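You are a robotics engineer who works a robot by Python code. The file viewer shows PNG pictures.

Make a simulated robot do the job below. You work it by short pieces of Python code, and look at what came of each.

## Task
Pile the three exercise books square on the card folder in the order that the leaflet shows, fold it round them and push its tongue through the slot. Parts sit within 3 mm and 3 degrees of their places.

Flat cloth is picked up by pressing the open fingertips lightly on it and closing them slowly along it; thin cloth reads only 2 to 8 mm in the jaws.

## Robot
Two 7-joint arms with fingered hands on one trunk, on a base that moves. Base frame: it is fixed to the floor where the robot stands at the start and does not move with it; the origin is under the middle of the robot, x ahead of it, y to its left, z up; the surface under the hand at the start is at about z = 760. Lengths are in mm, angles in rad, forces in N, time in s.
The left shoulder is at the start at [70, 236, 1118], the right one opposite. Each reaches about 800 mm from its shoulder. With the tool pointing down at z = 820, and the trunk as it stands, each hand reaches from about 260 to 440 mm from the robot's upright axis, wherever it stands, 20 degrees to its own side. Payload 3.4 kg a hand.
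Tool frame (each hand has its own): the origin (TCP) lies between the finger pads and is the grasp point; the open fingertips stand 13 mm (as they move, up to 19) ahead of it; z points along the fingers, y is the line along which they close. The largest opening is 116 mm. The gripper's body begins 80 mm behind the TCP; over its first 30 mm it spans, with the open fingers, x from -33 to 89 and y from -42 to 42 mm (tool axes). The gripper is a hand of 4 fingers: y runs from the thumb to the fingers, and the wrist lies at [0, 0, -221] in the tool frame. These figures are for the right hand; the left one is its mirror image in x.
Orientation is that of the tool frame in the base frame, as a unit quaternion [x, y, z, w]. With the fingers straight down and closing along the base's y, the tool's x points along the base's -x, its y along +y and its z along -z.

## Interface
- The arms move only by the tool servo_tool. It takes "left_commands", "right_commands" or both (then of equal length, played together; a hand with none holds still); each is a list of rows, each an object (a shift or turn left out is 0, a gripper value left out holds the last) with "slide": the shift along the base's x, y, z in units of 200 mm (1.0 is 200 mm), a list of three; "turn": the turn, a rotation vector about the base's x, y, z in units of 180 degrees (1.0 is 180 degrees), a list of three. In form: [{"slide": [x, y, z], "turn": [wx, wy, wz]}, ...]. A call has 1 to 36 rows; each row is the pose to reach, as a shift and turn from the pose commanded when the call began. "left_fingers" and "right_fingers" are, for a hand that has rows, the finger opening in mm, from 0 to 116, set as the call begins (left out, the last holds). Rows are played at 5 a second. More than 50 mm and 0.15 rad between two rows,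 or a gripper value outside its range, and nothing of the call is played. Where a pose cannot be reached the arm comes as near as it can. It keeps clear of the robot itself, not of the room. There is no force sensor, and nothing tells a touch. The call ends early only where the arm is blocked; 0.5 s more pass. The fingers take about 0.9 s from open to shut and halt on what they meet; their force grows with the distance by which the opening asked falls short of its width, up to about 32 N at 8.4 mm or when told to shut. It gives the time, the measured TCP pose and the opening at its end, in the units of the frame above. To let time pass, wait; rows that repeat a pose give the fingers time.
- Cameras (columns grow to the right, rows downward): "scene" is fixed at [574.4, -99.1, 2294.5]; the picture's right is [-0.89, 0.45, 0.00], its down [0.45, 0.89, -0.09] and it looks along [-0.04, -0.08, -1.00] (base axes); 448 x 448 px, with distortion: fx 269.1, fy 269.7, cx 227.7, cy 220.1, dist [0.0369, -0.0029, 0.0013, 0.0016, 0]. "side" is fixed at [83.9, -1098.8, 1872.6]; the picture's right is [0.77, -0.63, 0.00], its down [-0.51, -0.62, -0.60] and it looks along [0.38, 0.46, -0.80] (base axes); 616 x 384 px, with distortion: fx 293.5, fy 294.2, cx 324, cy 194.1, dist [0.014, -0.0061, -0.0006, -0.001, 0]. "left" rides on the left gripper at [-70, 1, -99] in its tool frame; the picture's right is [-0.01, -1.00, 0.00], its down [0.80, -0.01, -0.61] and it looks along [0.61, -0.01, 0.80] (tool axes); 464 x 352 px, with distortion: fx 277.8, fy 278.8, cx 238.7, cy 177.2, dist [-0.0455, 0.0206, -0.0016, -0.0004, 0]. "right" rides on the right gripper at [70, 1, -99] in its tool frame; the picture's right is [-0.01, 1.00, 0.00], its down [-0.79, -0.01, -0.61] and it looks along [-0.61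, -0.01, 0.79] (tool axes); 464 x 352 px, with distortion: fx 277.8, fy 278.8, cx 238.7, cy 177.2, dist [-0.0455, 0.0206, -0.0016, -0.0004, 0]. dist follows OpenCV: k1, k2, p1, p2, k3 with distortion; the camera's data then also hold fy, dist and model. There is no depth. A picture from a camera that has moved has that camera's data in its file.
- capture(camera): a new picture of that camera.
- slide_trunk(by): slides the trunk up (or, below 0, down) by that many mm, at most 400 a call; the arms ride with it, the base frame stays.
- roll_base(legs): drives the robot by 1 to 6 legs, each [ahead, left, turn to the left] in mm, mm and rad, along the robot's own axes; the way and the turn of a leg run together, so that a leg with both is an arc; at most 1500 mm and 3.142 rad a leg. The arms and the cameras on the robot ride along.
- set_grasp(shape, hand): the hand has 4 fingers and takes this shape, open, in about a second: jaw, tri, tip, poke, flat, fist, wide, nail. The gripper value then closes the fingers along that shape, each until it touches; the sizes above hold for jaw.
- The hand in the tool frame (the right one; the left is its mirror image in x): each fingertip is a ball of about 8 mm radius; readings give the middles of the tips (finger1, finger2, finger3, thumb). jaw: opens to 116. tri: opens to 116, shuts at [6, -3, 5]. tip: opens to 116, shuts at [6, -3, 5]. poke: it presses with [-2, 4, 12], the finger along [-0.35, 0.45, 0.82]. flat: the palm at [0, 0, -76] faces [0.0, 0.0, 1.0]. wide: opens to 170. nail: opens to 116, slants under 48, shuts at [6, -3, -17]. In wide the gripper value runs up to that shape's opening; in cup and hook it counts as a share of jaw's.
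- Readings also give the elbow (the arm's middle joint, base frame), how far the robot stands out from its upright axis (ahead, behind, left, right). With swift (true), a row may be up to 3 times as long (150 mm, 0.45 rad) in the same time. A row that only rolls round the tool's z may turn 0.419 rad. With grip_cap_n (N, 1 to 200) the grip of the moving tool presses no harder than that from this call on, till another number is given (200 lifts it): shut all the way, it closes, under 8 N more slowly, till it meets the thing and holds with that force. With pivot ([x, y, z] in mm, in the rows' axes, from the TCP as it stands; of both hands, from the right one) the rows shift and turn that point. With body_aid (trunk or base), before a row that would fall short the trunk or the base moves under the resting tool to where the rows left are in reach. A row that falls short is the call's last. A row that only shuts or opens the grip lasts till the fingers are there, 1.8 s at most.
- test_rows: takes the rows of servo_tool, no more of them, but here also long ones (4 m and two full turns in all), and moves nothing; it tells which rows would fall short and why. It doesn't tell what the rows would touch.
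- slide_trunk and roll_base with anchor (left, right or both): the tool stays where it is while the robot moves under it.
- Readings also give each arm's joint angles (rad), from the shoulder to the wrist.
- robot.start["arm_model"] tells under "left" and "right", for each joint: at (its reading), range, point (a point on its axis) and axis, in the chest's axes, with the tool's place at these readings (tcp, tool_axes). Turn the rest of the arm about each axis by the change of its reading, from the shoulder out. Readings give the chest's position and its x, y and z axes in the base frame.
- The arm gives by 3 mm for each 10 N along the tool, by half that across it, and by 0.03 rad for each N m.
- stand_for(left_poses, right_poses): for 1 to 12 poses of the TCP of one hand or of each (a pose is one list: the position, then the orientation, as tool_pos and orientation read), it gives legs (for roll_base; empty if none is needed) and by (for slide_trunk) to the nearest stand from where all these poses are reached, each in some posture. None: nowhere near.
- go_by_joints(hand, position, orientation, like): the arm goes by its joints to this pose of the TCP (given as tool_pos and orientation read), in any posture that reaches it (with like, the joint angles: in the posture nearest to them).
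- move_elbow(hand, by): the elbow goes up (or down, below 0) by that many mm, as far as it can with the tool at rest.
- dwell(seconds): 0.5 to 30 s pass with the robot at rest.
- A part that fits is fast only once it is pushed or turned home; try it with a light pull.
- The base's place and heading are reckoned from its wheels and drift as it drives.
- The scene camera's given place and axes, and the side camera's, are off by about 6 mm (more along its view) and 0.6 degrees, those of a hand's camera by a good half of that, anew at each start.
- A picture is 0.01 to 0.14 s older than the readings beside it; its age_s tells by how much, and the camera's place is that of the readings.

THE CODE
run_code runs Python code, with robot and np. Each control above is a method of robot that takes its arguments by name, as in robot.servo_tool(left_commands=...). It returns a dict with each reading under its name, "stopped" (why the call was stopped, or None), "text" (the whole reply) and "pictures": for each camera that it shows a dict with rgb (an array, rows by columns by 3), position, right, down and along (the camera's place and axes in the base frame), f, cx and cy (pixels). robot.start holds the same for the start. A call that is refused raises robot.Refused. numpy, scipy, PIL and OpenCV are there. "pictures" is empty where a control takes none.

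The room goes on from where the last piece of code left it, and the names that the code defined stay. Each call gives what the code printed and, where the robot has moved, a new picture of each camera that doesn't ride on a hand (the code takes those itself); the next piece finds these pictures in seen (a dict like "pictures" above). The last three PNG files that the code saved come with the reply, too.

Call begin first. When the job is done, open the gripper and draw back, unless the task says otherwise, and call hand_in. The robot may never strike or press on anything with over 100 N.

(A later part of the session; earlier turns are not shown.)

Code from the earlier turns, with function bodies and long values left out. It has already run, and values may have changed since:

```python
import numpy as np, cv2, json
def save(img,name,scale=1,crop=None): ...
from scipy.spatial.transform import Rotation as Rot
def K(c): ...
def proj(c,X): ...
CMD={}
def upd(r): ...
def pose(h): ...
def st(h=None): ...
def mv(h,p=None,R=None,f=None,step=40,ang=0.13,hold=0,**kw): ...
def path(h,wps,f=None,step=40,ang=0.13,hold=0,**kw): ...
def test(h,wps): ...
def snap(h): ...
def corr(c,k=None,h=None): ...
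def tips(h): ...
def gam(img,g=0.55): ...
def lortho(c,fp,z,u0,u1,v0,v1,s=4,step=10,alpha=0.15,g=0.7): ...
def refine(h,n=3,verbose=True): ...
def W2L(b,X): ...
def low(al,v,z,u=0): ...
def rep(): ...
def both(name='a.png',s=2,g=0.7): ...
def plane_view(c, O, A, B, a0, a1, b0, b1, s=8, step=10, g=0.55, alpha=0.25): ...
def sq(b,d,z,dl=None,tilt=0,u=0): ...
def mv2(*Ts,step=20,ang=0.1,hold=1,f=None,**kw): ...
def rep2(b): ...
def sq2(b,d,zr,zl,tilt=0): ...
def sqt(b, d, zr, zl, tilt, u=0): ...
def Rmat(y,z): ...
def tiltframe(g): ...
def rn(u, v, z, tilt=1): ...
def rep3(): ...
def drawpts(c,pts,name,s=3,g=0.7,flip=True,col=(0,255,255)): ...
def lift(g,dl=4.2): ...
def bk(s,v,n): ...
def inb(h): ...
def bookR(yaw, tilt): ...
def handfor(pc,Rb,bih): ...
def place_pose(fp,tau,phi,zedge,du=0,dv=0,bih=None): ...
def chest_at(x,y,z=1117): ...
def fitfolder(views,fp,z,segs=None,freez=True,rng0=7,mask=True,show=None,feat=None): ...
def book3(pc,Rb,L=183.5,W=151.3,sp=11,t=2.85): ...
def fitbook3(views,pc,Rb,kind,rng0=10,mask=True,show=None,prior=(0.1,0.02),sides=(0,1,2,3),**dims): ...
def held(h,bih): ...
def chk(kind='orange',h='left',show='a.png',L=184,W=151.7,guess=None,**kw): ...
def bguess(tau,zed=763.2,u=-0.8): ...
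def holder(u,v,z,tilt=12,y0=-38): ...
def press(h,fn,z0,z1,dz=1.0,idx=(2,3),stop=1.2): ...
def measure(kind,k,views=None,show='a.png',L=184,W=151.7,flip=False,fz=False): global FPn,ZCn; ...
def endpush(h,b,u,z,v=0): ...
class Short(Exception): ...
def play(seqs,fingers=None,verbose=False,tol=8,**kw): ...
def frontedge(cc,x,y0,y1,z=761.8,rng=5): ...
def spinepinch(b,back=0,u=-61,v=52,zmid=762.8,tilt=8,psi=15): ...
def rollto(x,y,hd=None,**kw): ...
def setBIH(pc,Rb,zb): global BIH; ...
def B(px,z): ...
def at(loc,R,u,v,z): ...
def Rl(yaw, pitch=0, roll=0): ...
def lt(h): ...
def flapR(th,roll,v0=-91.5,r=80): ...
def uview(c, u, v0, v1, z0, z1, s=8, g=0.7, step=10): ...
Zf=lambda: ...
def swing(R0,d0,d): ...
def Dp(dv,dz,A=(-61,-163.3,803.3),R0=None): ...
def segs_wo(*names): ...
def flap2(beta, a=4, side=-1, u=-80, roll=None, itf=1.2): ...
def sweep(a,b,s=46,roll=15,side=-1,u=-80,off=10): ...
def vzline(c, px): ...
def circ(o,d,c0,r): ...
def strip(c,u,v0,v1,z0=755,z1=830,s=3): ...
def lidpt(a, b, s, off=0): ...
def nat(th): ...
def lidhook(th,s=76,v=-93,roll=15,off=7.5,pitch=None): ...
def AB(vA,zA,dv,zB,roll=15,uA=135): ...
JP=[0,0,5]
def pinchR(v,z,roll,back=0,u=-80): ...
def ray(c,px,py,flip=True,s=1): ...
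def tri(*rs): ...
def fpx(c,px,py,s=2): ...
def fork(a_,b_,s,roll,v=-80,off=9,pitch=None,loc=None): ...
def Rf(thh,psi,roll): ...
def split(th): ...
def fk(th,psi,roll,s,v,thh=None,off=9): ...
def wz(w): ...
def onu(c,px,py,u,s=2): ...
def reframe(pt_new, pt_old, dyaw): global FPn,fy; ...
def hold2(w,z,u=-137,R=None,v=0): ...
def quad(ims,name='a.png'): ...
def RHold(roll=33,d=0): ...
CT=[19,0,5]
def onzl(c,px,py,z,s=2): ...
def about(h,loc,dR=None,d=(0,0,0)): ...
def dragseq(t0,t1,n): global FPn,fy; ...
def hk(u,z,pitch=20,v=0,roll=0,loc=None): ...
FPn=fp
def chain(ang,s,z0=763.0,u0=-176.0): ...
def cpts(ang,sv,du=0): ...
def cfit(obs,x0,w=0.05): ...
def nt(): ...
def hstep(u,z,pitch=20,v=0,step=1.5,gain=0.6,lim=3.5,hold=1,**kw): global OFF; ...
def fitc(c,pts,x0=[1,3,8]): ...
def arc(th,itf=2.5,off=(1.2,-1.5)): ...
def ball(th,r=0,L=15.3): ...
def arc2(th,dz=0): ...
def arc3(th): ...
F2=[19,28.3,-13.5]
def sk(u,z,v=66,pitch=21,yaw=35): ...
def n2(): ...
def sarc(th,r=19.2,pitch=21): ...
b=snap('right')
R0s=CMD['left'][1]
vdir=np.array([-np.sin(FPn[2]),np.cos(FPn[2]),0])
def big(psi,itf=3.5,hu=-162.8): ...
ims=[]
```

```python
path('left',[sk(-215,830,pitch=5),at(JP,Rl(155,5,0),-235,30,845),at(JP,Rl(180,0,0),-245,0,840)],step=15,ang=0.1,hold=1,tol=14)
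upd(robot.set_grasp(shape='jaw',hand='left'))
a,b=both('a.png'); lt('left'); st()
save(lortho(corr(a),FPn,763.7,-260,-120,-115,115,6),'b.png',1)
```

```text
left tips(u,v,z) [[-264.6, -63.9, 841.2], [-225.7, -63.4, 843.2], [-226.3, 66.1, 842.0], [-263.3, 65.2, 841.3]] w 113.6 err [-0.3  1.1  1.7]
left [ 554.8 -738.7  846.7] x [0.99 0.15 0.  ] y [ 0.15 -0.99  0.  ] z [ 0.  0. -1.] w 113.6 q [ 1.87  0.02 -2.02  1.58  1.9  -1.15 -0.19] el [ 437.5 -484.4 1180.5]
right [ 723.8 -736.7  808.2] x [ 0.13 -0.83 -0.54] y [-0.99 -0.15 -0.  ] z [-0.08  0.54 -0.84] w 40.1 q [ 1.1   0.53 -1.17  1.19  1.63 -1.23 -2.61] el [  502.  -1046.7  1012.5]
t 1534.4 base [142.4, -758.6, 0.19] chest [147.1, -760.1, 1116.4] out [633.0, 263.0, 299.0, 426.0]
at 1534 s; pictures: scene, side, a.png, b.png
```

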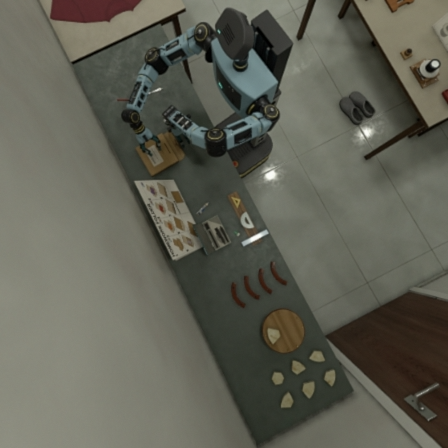

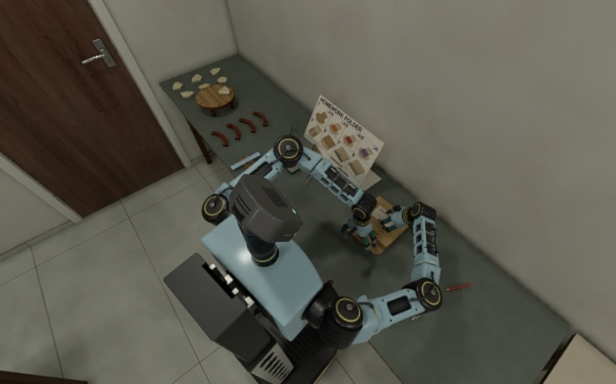

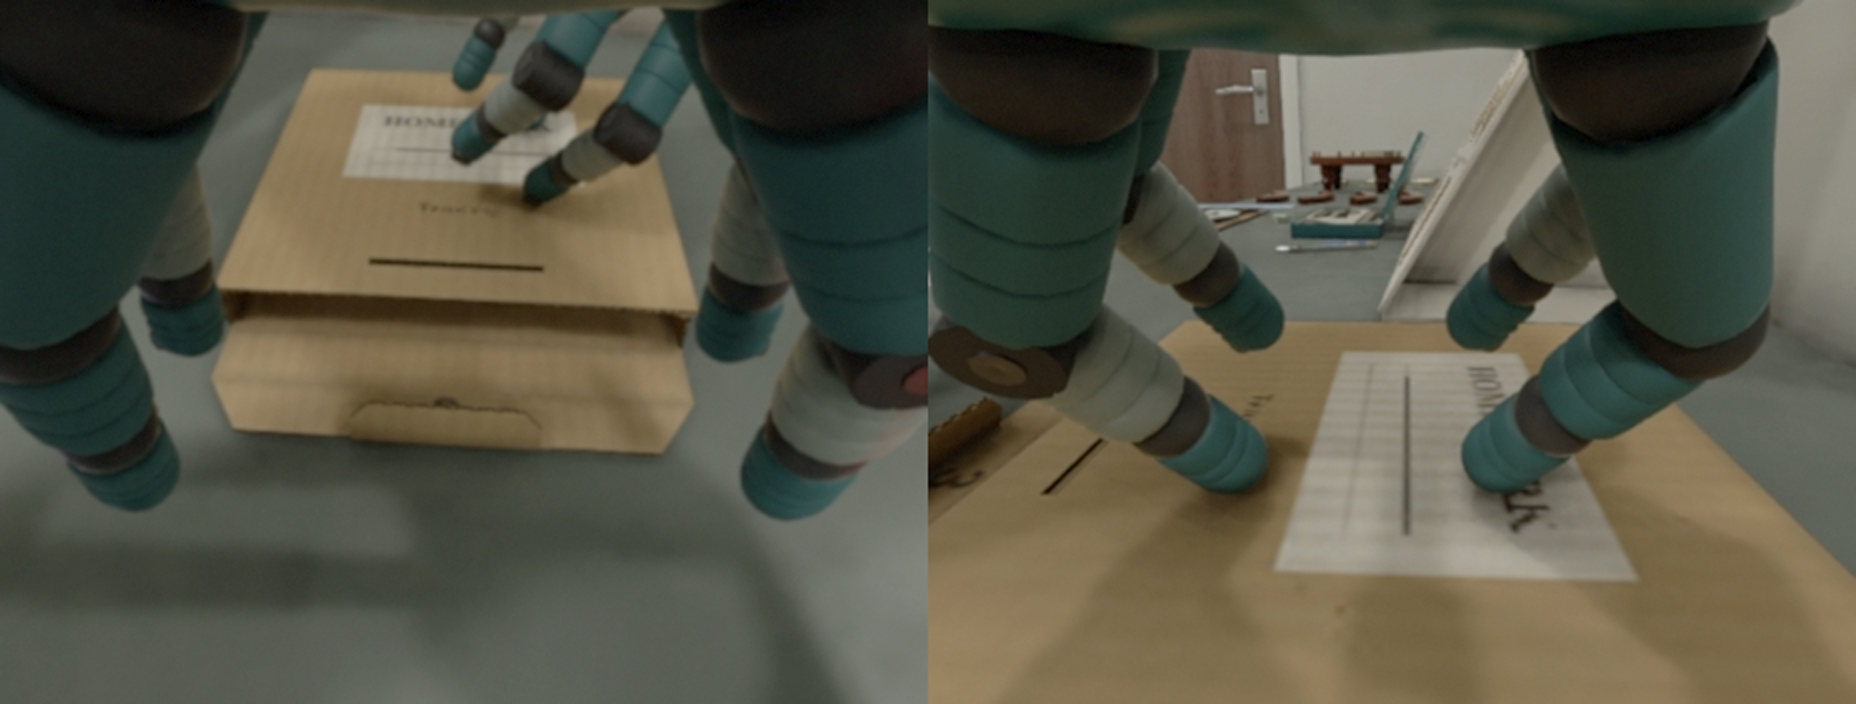

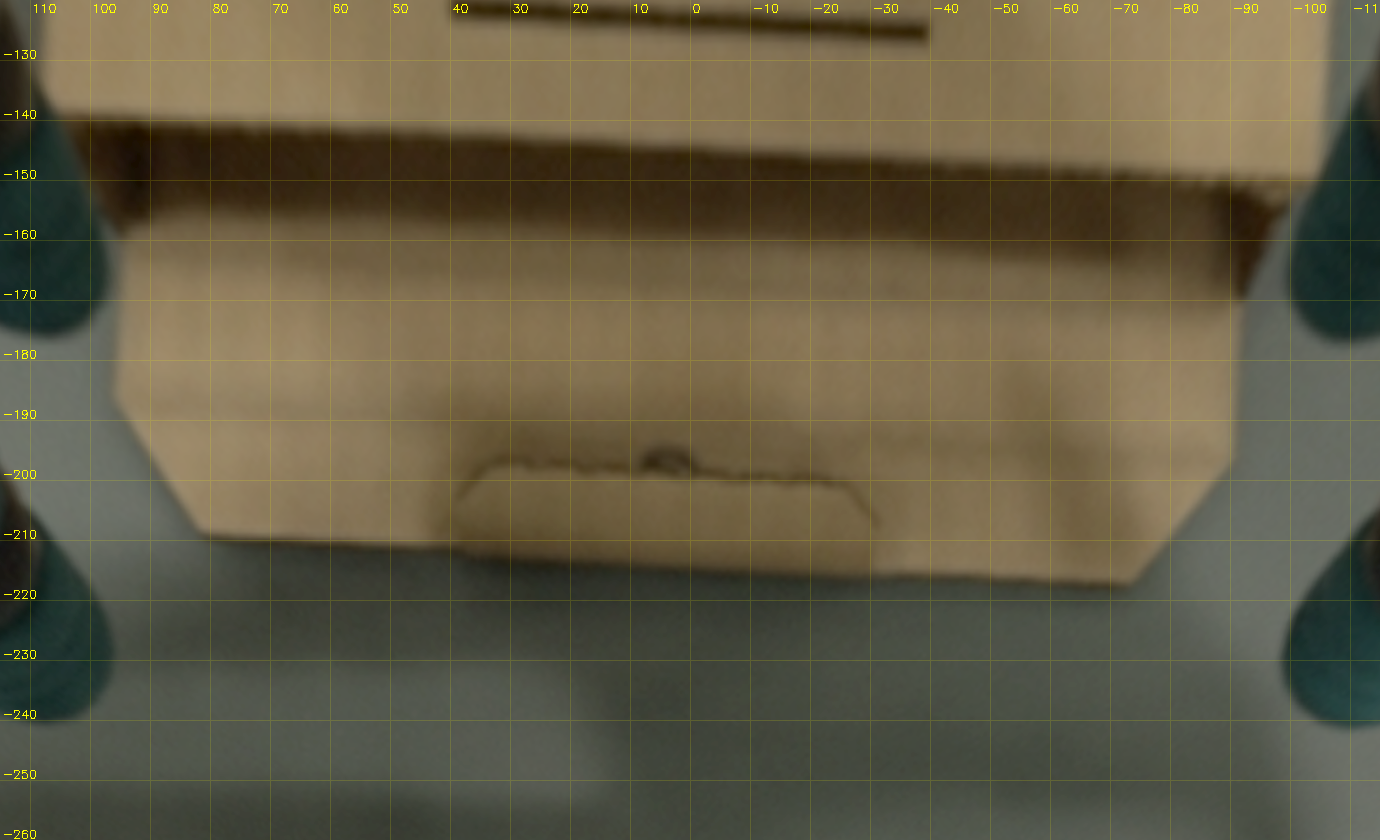

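```python
reframe((-224.6,0),(-213.2,4.2),-3.05); lt('right')
p,R=CMD['right']
wp=[(p+[0,0,12],R),at(CT,RHold(33,10),-66,-42,797)]
r=test('right',wp+[at(CT,RHold(33,10),-66,-42,788)])
if 'every row is in reach' in r['text']:
    path('right',wp[:1],step=3,hold=1,tol=14); path('right',wp[1:],step=6,ang=0.04,hold=1,tol=14); lt('right')
    mv('right',*at(CT,RHold(33,10),-66,-42,789),step=2,hold=1,tol=14); lt('right')
    FP_=[19,0,5]
    mv('left',*at(FP_,Rl(180,-4,0),-222,0,795),f=92,step=10,hold=2,tol=14)
    a,b=both('a.png'); lt('left'); st()
    save(lortho(corr(a),FPn,763.7,-260,-120,-115,115,6),'b.png',1)
```

```text
FPn [ 809.51 -709.46] 5.475554702371711
right tips(u,v,z) [[-115.2, -33.5, 793.6], [-116.6, -1.9, 814.4], [-61.3, 1.2, 814.9], [-59.5, -30.4, 793.7]] w 40.1 err [ 1.9 -0.3  8.7]
every row is in reach
right fingertips at the last pose, as now bent (base frame): [[721.0, -765.0, 787.0], [713.0, -735.0, 808.0], [767.0, -720.0, 807.0], [775.0, -750.0, 787.0]]
right tips(u,v,z) [[-92.7, -48.9, 796.1], [-97.9, -17.2, 817.5], [-43.4, -7.4, 817.5], [-38.0, -38.4, 796.2]] w 39.5 err [ 1.  -1.5 -0.5]
right tips(u,v,z) [[-90.4, -48.3, 793.2], [-96.6, -16.3, 813.5], [-42.1, -6.8, 814.0], [-36.8, -38.2, 794.2]] w 39.9 err [ 2.2 -0.7  3.8]
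left tips(u,v,z) [[-262.3, -52.5, 799.2], [-223.5, -51.4, 797.0], [-224.7, 54.6, 797.0], [-261.3, 54.1, 800.1]] w 91.9 err [-2.1  0.7  2. ]
left [ 567.9 -731.7  803.3] x [ 0.99  0.1  -0.06] y [ 0.1  -0.99 -0.  ] z [-0.06 -0.01 -1.  ] w 91.9 q [ 1.73 -0.01 -2.05  1.43  1.89 -1.15 -0.35] el [ 440.8 -486.5 1148.1]
right [ 746.4 -745.5  807.5] x [ 0.22 -0.81 -0.55] y [-0.96 -0.26 -0.  ] z [-0.14  0.53 -0.84] w 38.9 q [ 1.15  0.41 -1.15  0.92  1.67 -1.34 -2.87] el [  518.1 -1015.4  1019.8]
t 1540.3 base [142.4, -758.6, 0.19] chest [148.6, -759.2, 1116.4] out [656.0, 263.0, 298.0, 396.0]
at 1540 s; pictures: scene, side, a.png, b.png
```

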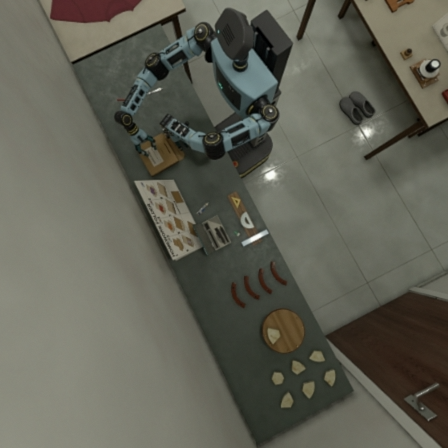

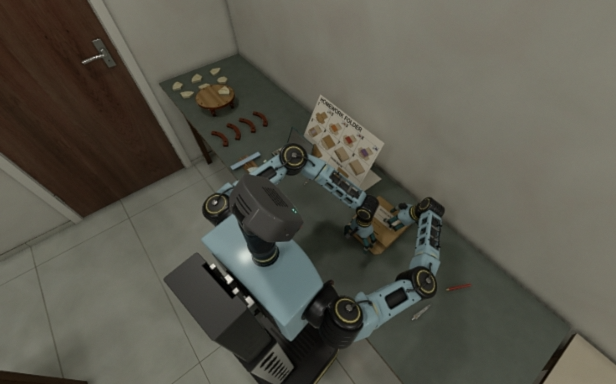

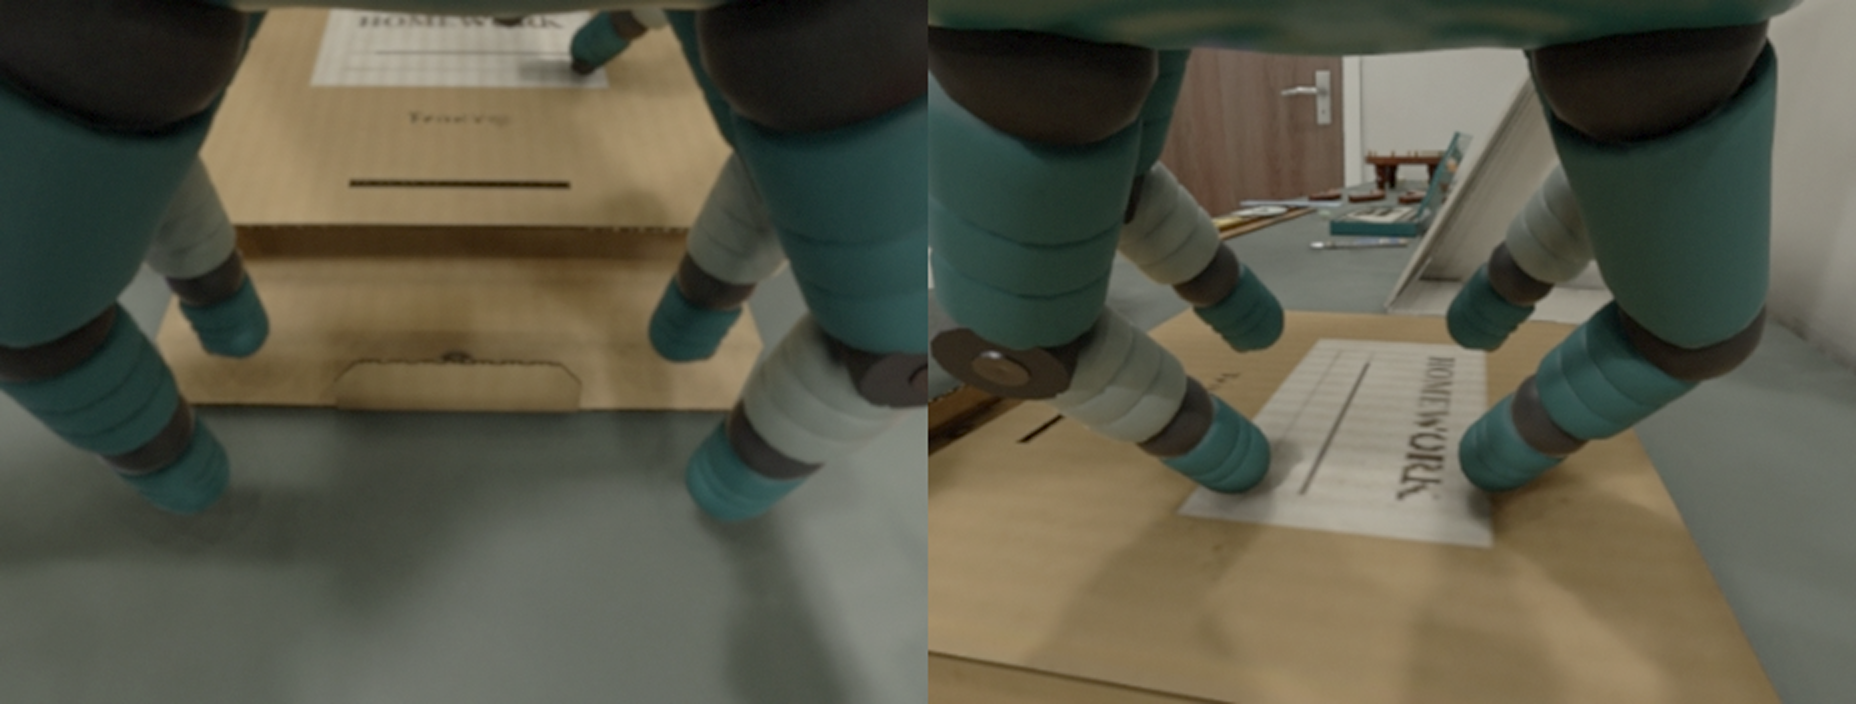

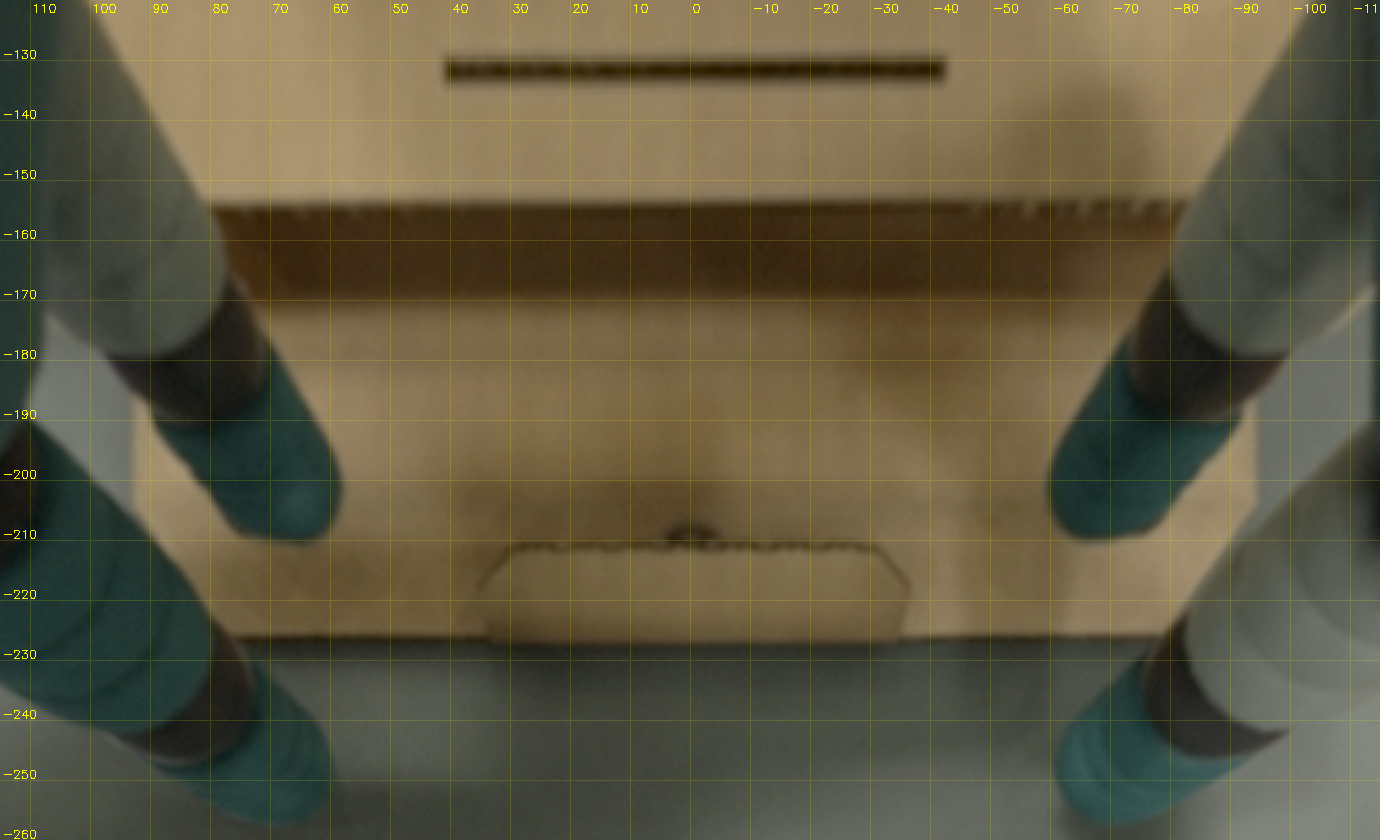

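```python
RP=Rl(180,-4,0)
def pk(u,z,v=-0.5,R=None): return at(FP_,RP if R is None else R,u,v,z)
def ft(): return W2L(FPn,tips('left'))[1:3].mean(0)
mv('left',*pk(-222,778),f=80,step=5,hold=3,tol=14); print(ft().round(1))
o=np.array([-223,-0.5,778])-ft(); 
mv('left',*pk(-222+o[0],772+o[2],-0.5+o[1]),step=2,hold=2,tol=14); lt('left'); print(o)
a=snap('left'); save(gam(a['rgb'][::-1,::-1],0.6)[90:230,90:370],'a.png',6)
t=tips('left'); uv=proj(corr(a),t); print((np.array([463,351])-uv-[90,90]+0.5)*6)
```

```text
[-223.1    0.4  780.1]
left tips(u,v,z) [[-259.8, -49.8, 774.8], [-221.7, -49.0, 772.3], [-221.9, 46.9, 772.1], [-259.0, 46.3, 773.9]] w 77.9 err [-0.   0.1  1.1]
[ 0.09 -0.88 -2.14]
[[1583.61  915.14]
 [1445.93  453.44]
 [ 224.82  440.85]
 [ 108.52  884.69]]
at 1544 s; pictures: scene, side, a.png
```

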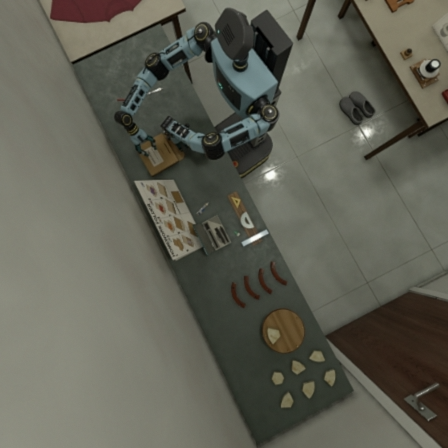

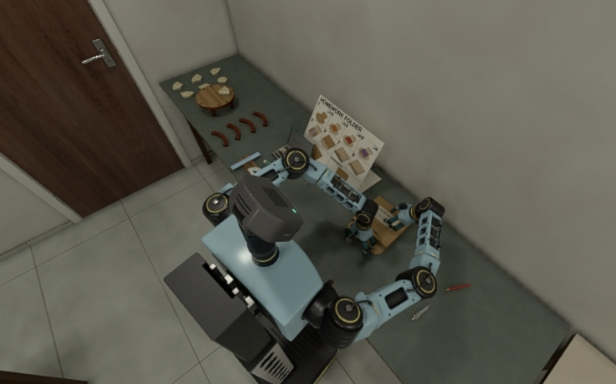

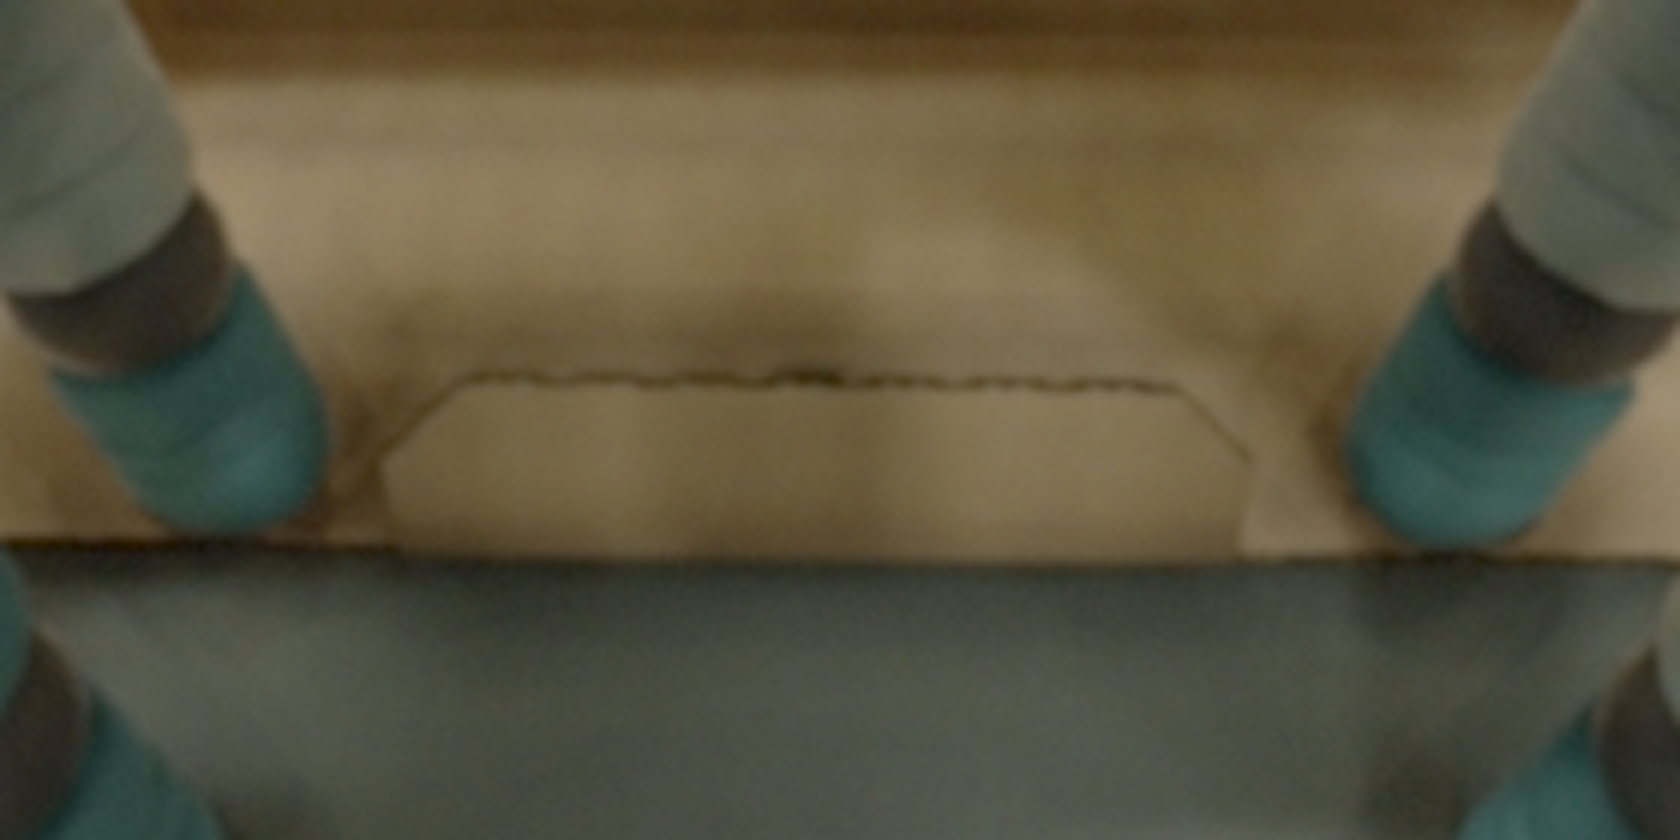

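```python
mv('left',*pk(-222.2,768.2,0.2),step=2,hold=2,tol=14); lt('left')
a=snap('left')
mv('left',f=50,hold=8,grip_cap_n=7,tol=14); lt('left')
a2=snap('left'); save(np.vstack([gam(c['rgb'][::-1,::-1],0.6)[110:210,90:370] for c in (a,a2)]),'a.png',6)
```

```text
left tips(u,v,z) [[-260.9, -47.3, 772.7], [-222.8, -46.4, 770.2], [-223.2, 49.5, 770.0], [-260.3, 48.8, 771.8]] w 78.0 err [-1.   0.9  0.7]
left tips(u,v,z) [[-259.3, -31.3, 774.5], [-222.1, -36.9, 771.3], [-222.1, 38.6, 772.5], [-259.2, 33.5, 773.9]] w 52.7 err [0.3 0.1 3.8]
at 1549 s; pictures: scene, side, a.png
```

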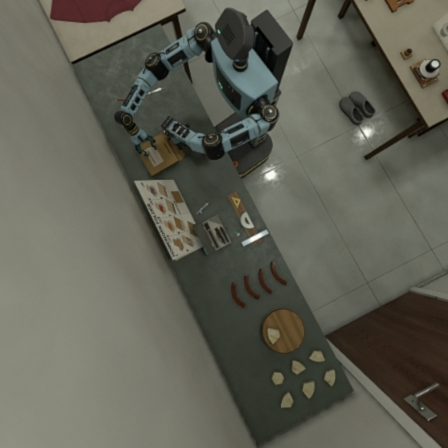

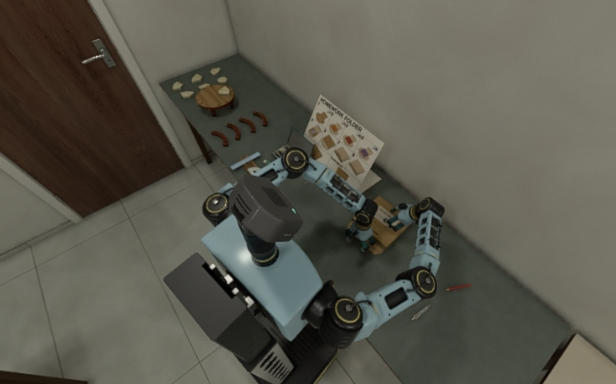

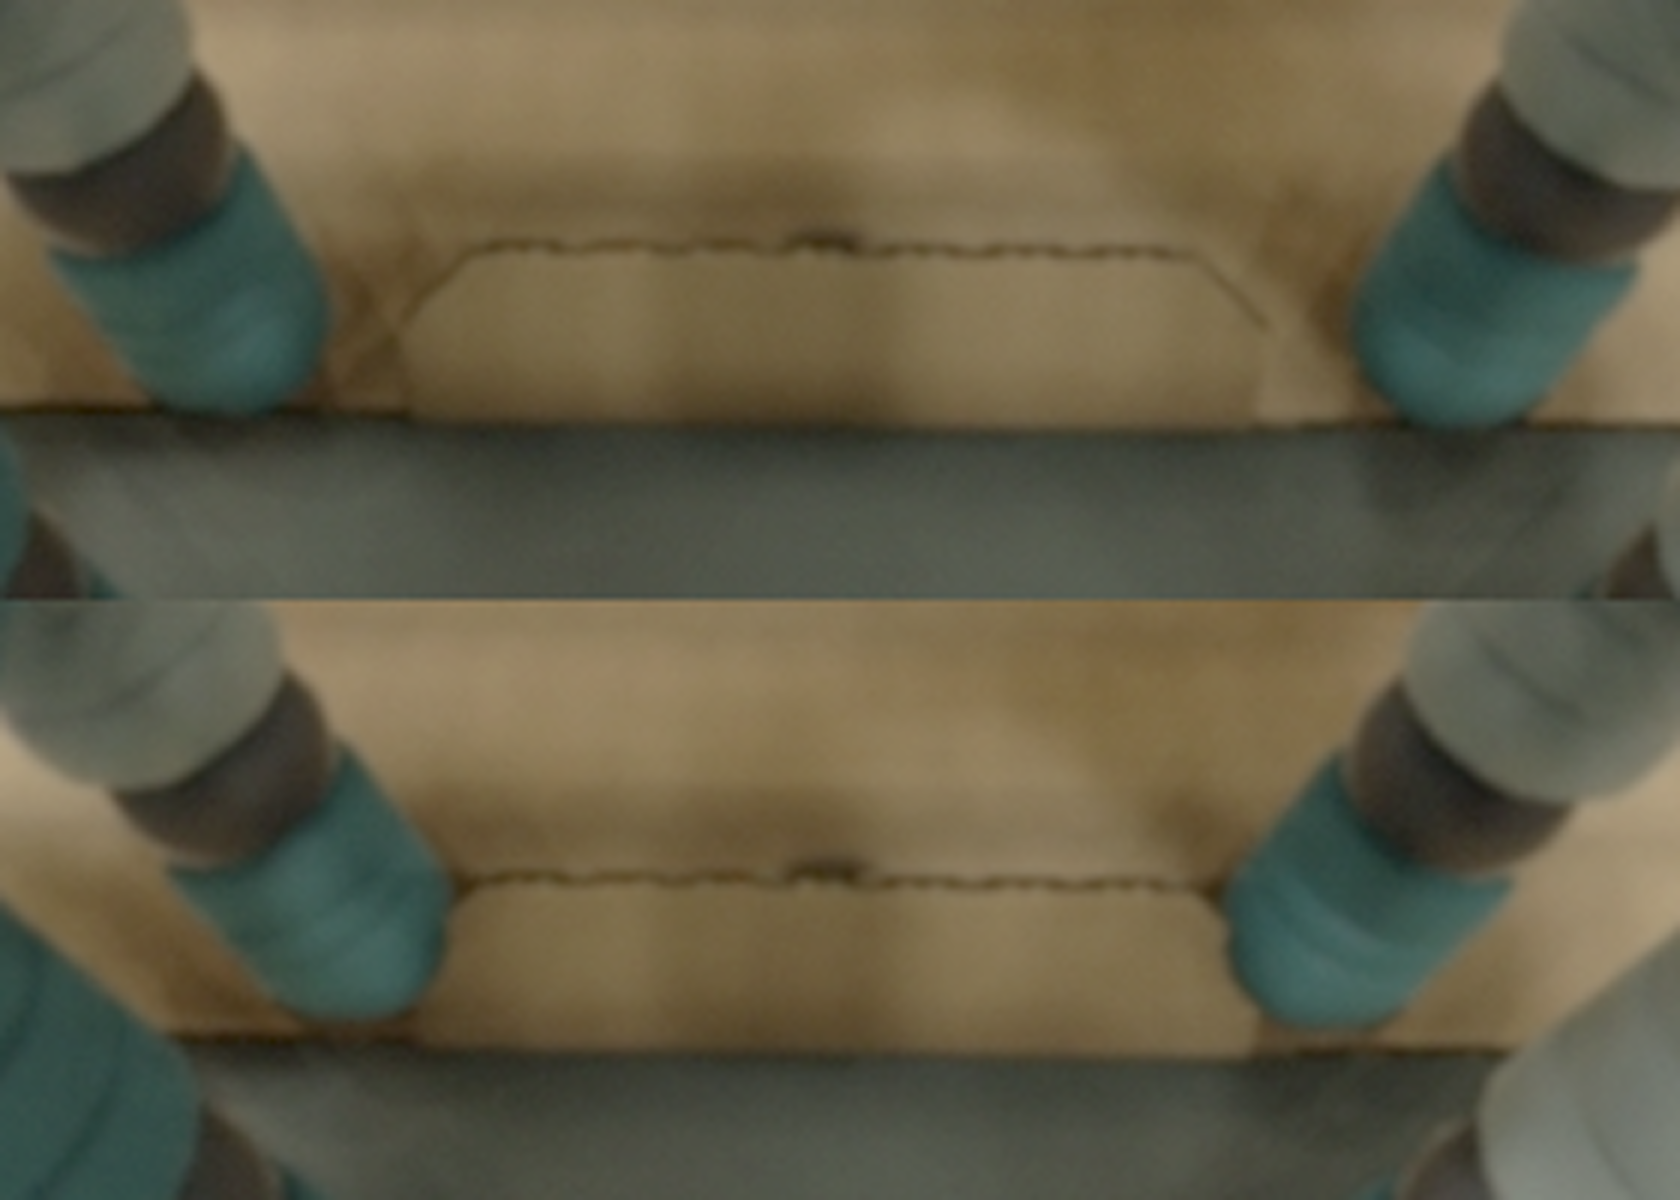

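```python
def pin(a_,b_,g_=108,s=10.5):
    u,z=chain([a_,b_,g_],48.6+s,z0=761.3,u0=-176.5); return u,z
u0_,z0_=pin(0,0); print(u0_,z0_)
DP=np.array([-222.2-u0_,770.5-z0_])
def pp(a_,b_,R=None): u,z=pin(a_,b_); return pk(u+DP[0],z+DP[1],0.2,R)
ims=[]
for ab in ([(0,0),(3,1),(6,2.5)],[(10,4),(14,6)]):
    path('left',[pp(*x) for x in ab],step=1.5,hold=1,tol=14); lt('left'); ims.append(snap('left'))
quad(ims+[snap('right')])
```

```text
-221.85532155906304 771.286093421099
left tips(u,v,z) [[-255.9, -31.7, 785.2], [-218.1, -27.4, 783.3], [-219.0, 27.3, 784.1], [-255.8, 33.1, 784.6]] w 45.9 err [ 1.9 -0.1  6.7]
left tips(u,v,z) [[-254.5, -30.9, 786.7], [-217.5, -31.5, 783.9], [-217.3, 33.8, 784.0], [-254.5, 33.9, 786.2]] w 49.3 err [-0.3  0.5  1.3]
at 1553 s; pictures: scene, side, a.png
```

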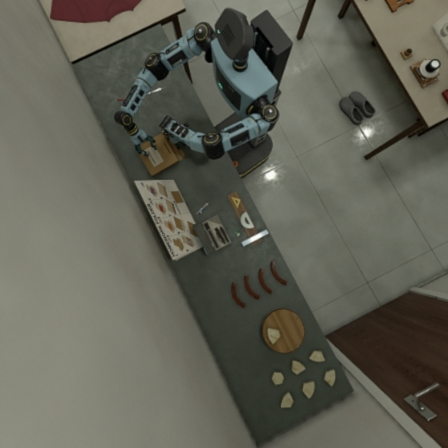

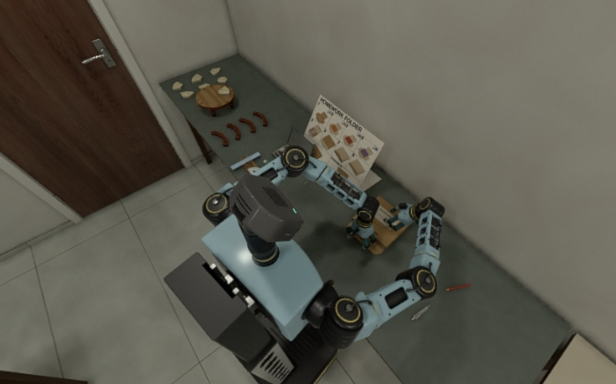

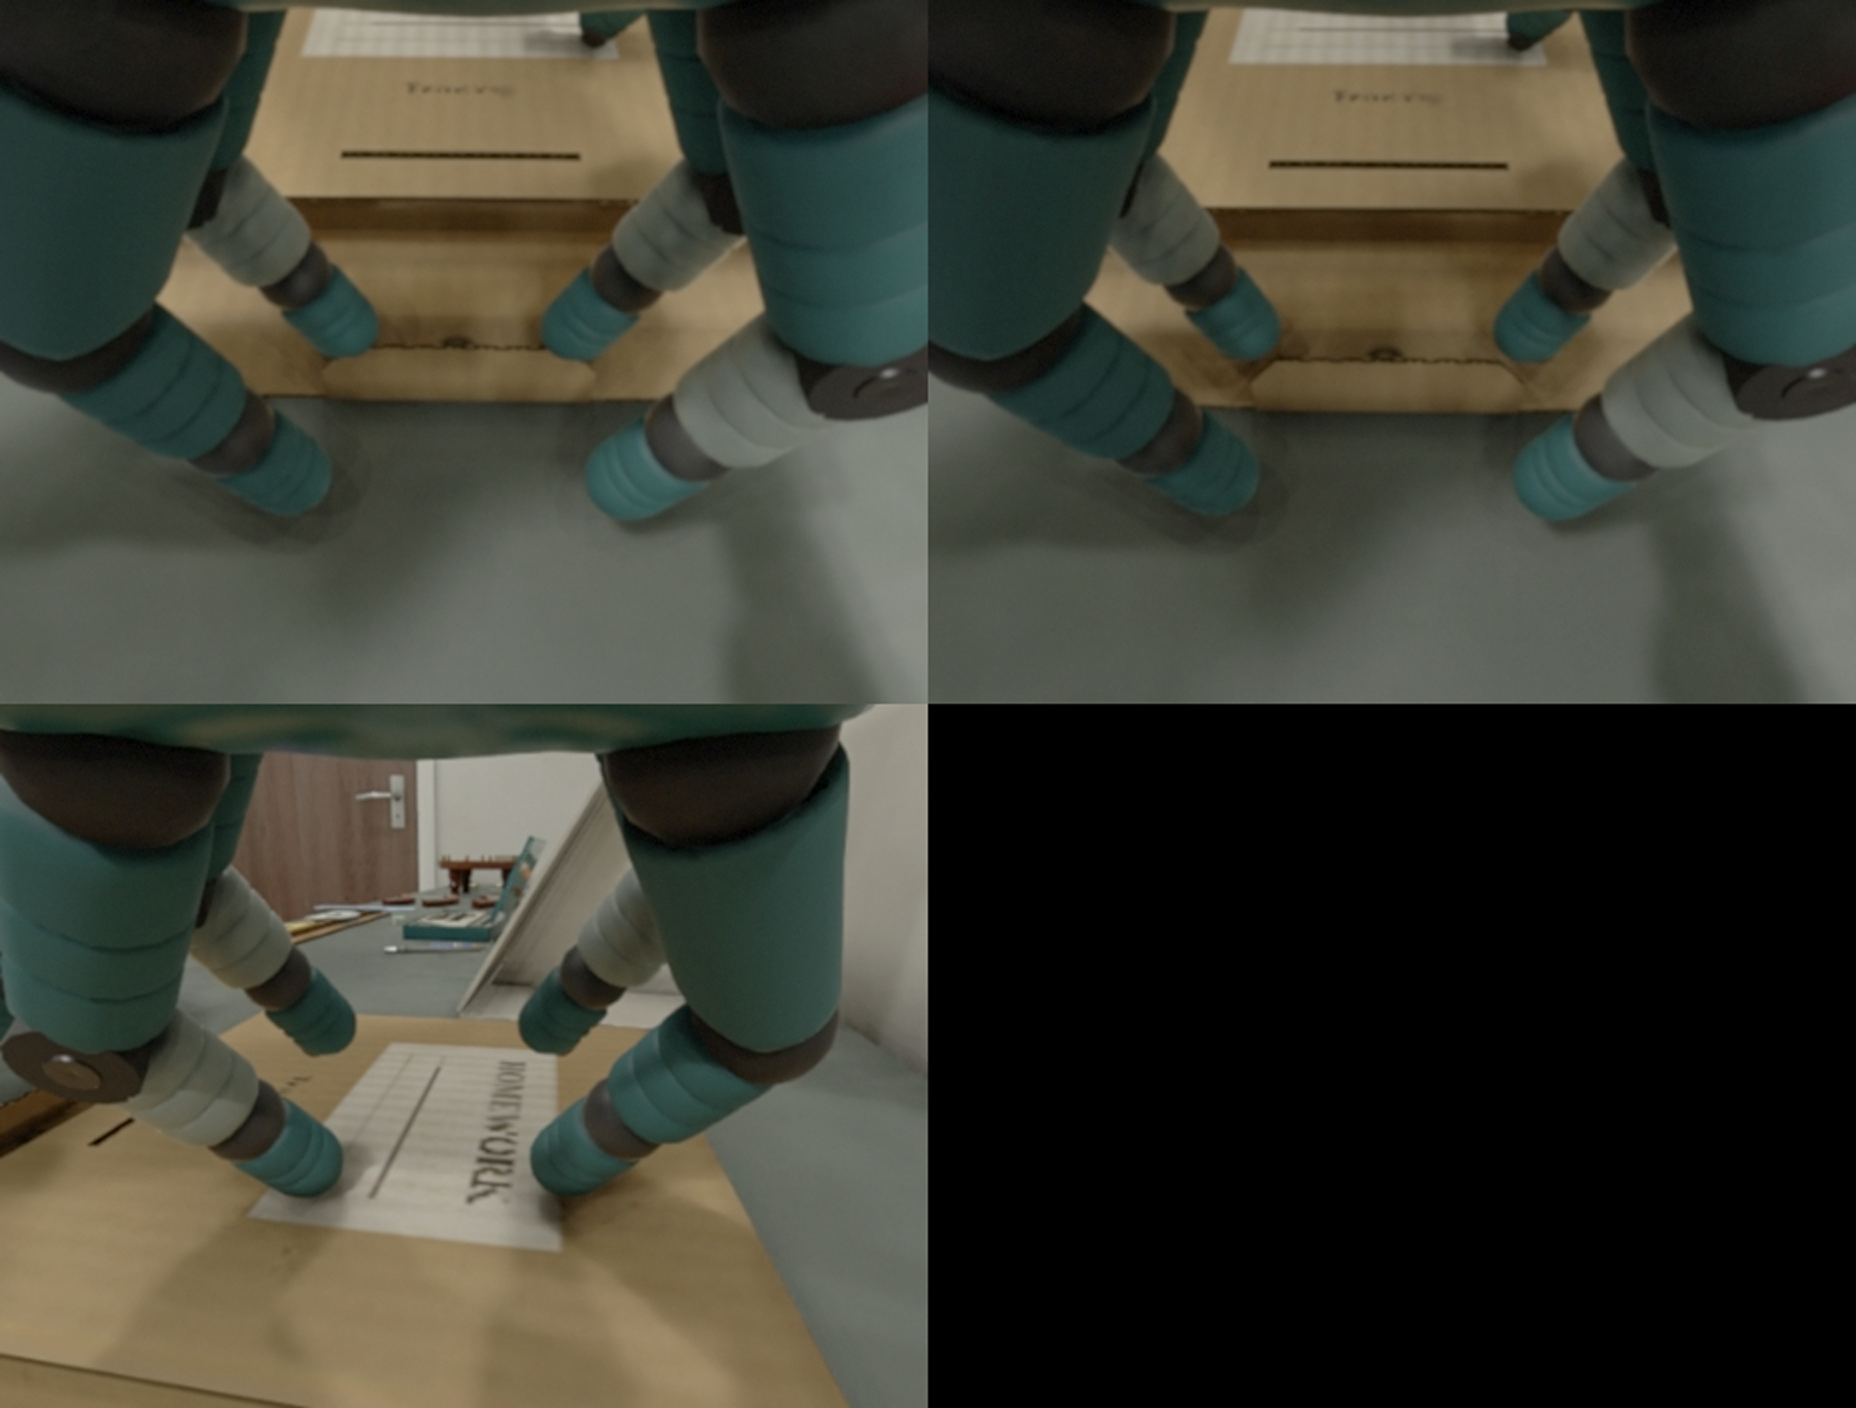

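```python
def qk(u,z,lam,v=0): return at(JP,Rl(90,-lam,0),u,v,z)
def ct(): return W2L(FPn,tips('left')).mean(0)
wp=[pk(-220,810),at(JP,Rl(135,5,0),-235,0,815),qk(-226,805,-8)]
r=test('left',wp+[qk(-222,771,-8),qk(-215,787,5),qk(-204,803,18),qk(-198,808,22)])
mv('left',*wp[0],step=10,tol=14)
path('left',wp[1:],f=22,step=15,ang=0.12,hold=2,grip_cap_n=200,tol=14)
mv('left',*qk(-222,786,-8),step=5,hold=2,tol=14); lt('left')
a,b=both('a.png')
```

```text
every row is in reach
left fingertips at the last pose, as now bent (base frame): [[580.0, -712.0, 821.0], [583.0, -750.0, 822.0], [644.0, -744.0, 797.0], [640.0, -707.0, 797.0]]
left tips(u,v,z) [[-240.5, 17.7, 785.5], [-239.9, -19.4, 785.5], [-202.5, -20.1, 790.0], [-202.6, 17.8, 789.1]] w 22.6 err [ 0.5 -0.7  1.1]
at 1560 s; pictures: scene, side, a.png
```

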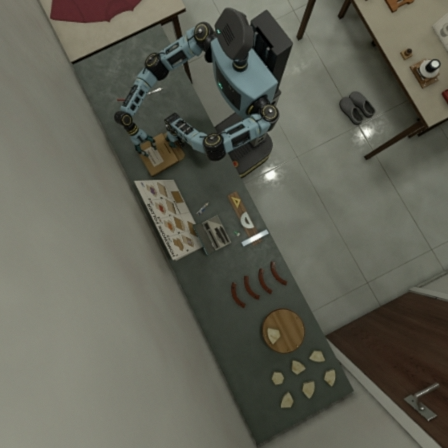

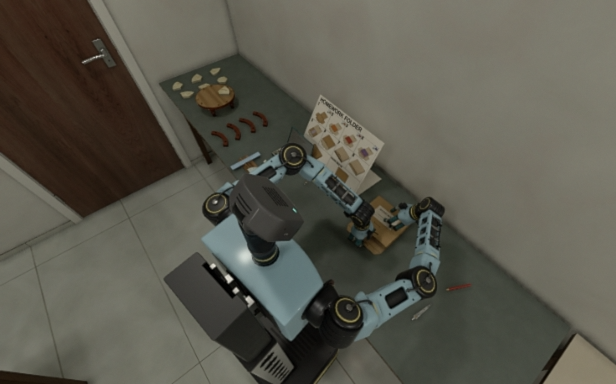

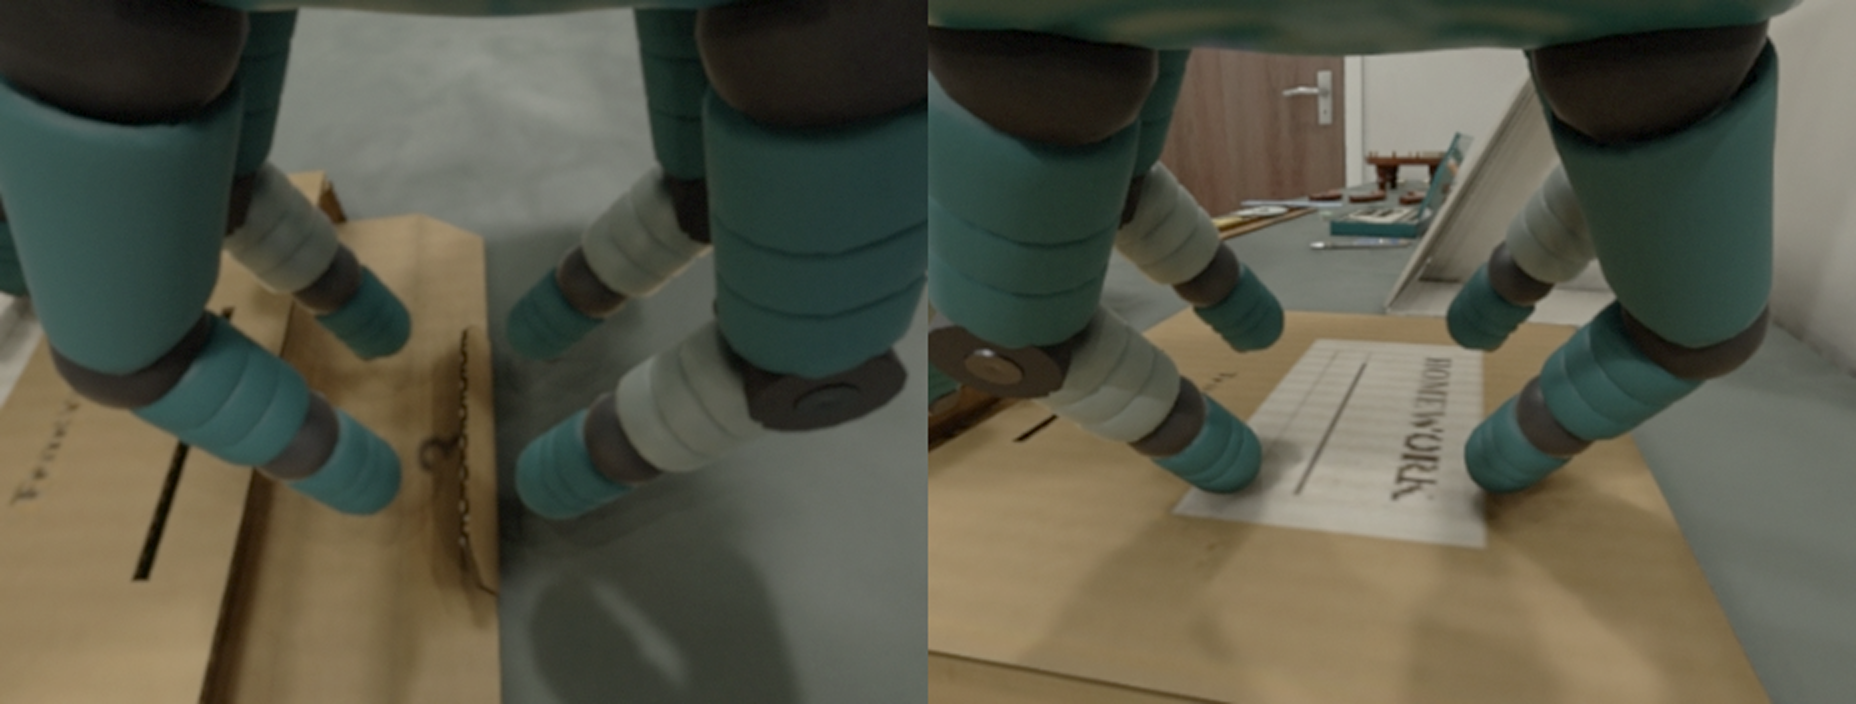

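```python
import inspect
st()
both('a.png')
```

```text
left [ 588.3 -731.4  792.1] x [ 0.1 -1.  -0. ] y [-0.99 -0.1  -0.14] z [ 0.14  0.02 -0.99] w 22.6 q [ 1.72  0.01 -2.05  1.52  1.6  -1.08 -1.73] el [ 441.9 -483.  1145.4]
right [ 747.1 -745.1  809.2] x [ 0.23 -0.81 -0.55] y [-0.96 -0.27 -0.01] z [-0.14  0.53 -0.84] w 40.3 q [ 1.15  0.41 -1.14  0.91  1.67 -1.34 -2.88] el [  512.7 -1019.8  1019.9]
t 1559.8 base [142.4, -758.6, 0.19] chest [148.2, -759.0, 1116.5] out [658.0, 263.0, 299.0, 395.0]
at 1560 s; pictures: a.png
```

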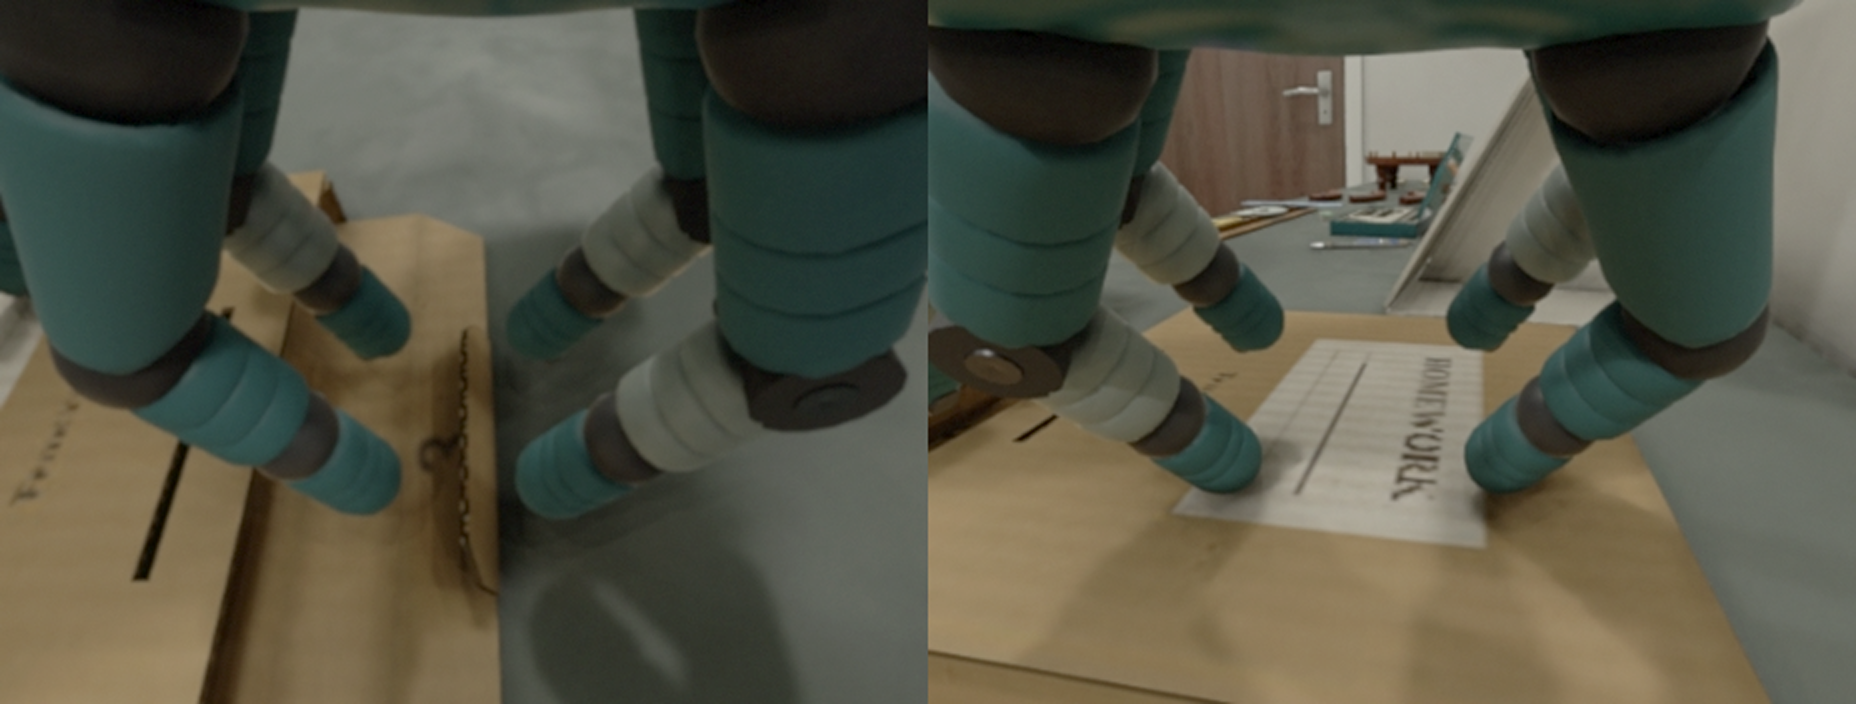

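```python
print(JP, FPn)
lt('left'); lt('right')
mv('left',*qk(-222.5,777,-8),step=5)
lt('left')
a=snap('left')
mv('left',*qk(-222.5,772,-8),step=3)
lt('left')
b=snap('left')
quad([a,b])
```

```text
[0, 0, 5] [ 809.51 -709.46    0.1 ]
left tips(u,v,z) [[-240.5, 17.7, 785.5], [-239.9, -19.4, 785.5], [-202.5, -20.1, 790.0], [-202.6, 17.8, 789.1]] w 22.6 err [ 0.5 -0.7  1.1]
right tips(u,v,z) [[-92.2, -48.2, 794.0], [-96.1, -16.1, 815.4], [-41.6, -6.4, 816.0], [-34.6, -37.7, 795.3]] w 40.3 err [ 2.8 -0.3  5.7]
left tips(u,v,z) [[-241.2, 18.5, 777.3], [-240.5, -18.6, 777.4], [-203.0, -19.3, 781.9], [-203.3, 18.6, 781.0]] w 22.6 err [0.3 0.1 2. ]
left tips(u,v,z) [[-240.2, 19.0, 771.8], [-239.5, -18.1, 771.7], [-202.1, -18.7, 776.2], [-202.4, 19.2, 775.5]] w 22.6 err [1.2 0.7 1.4]
at 1562 s; pictures: scene, side, a.png
```

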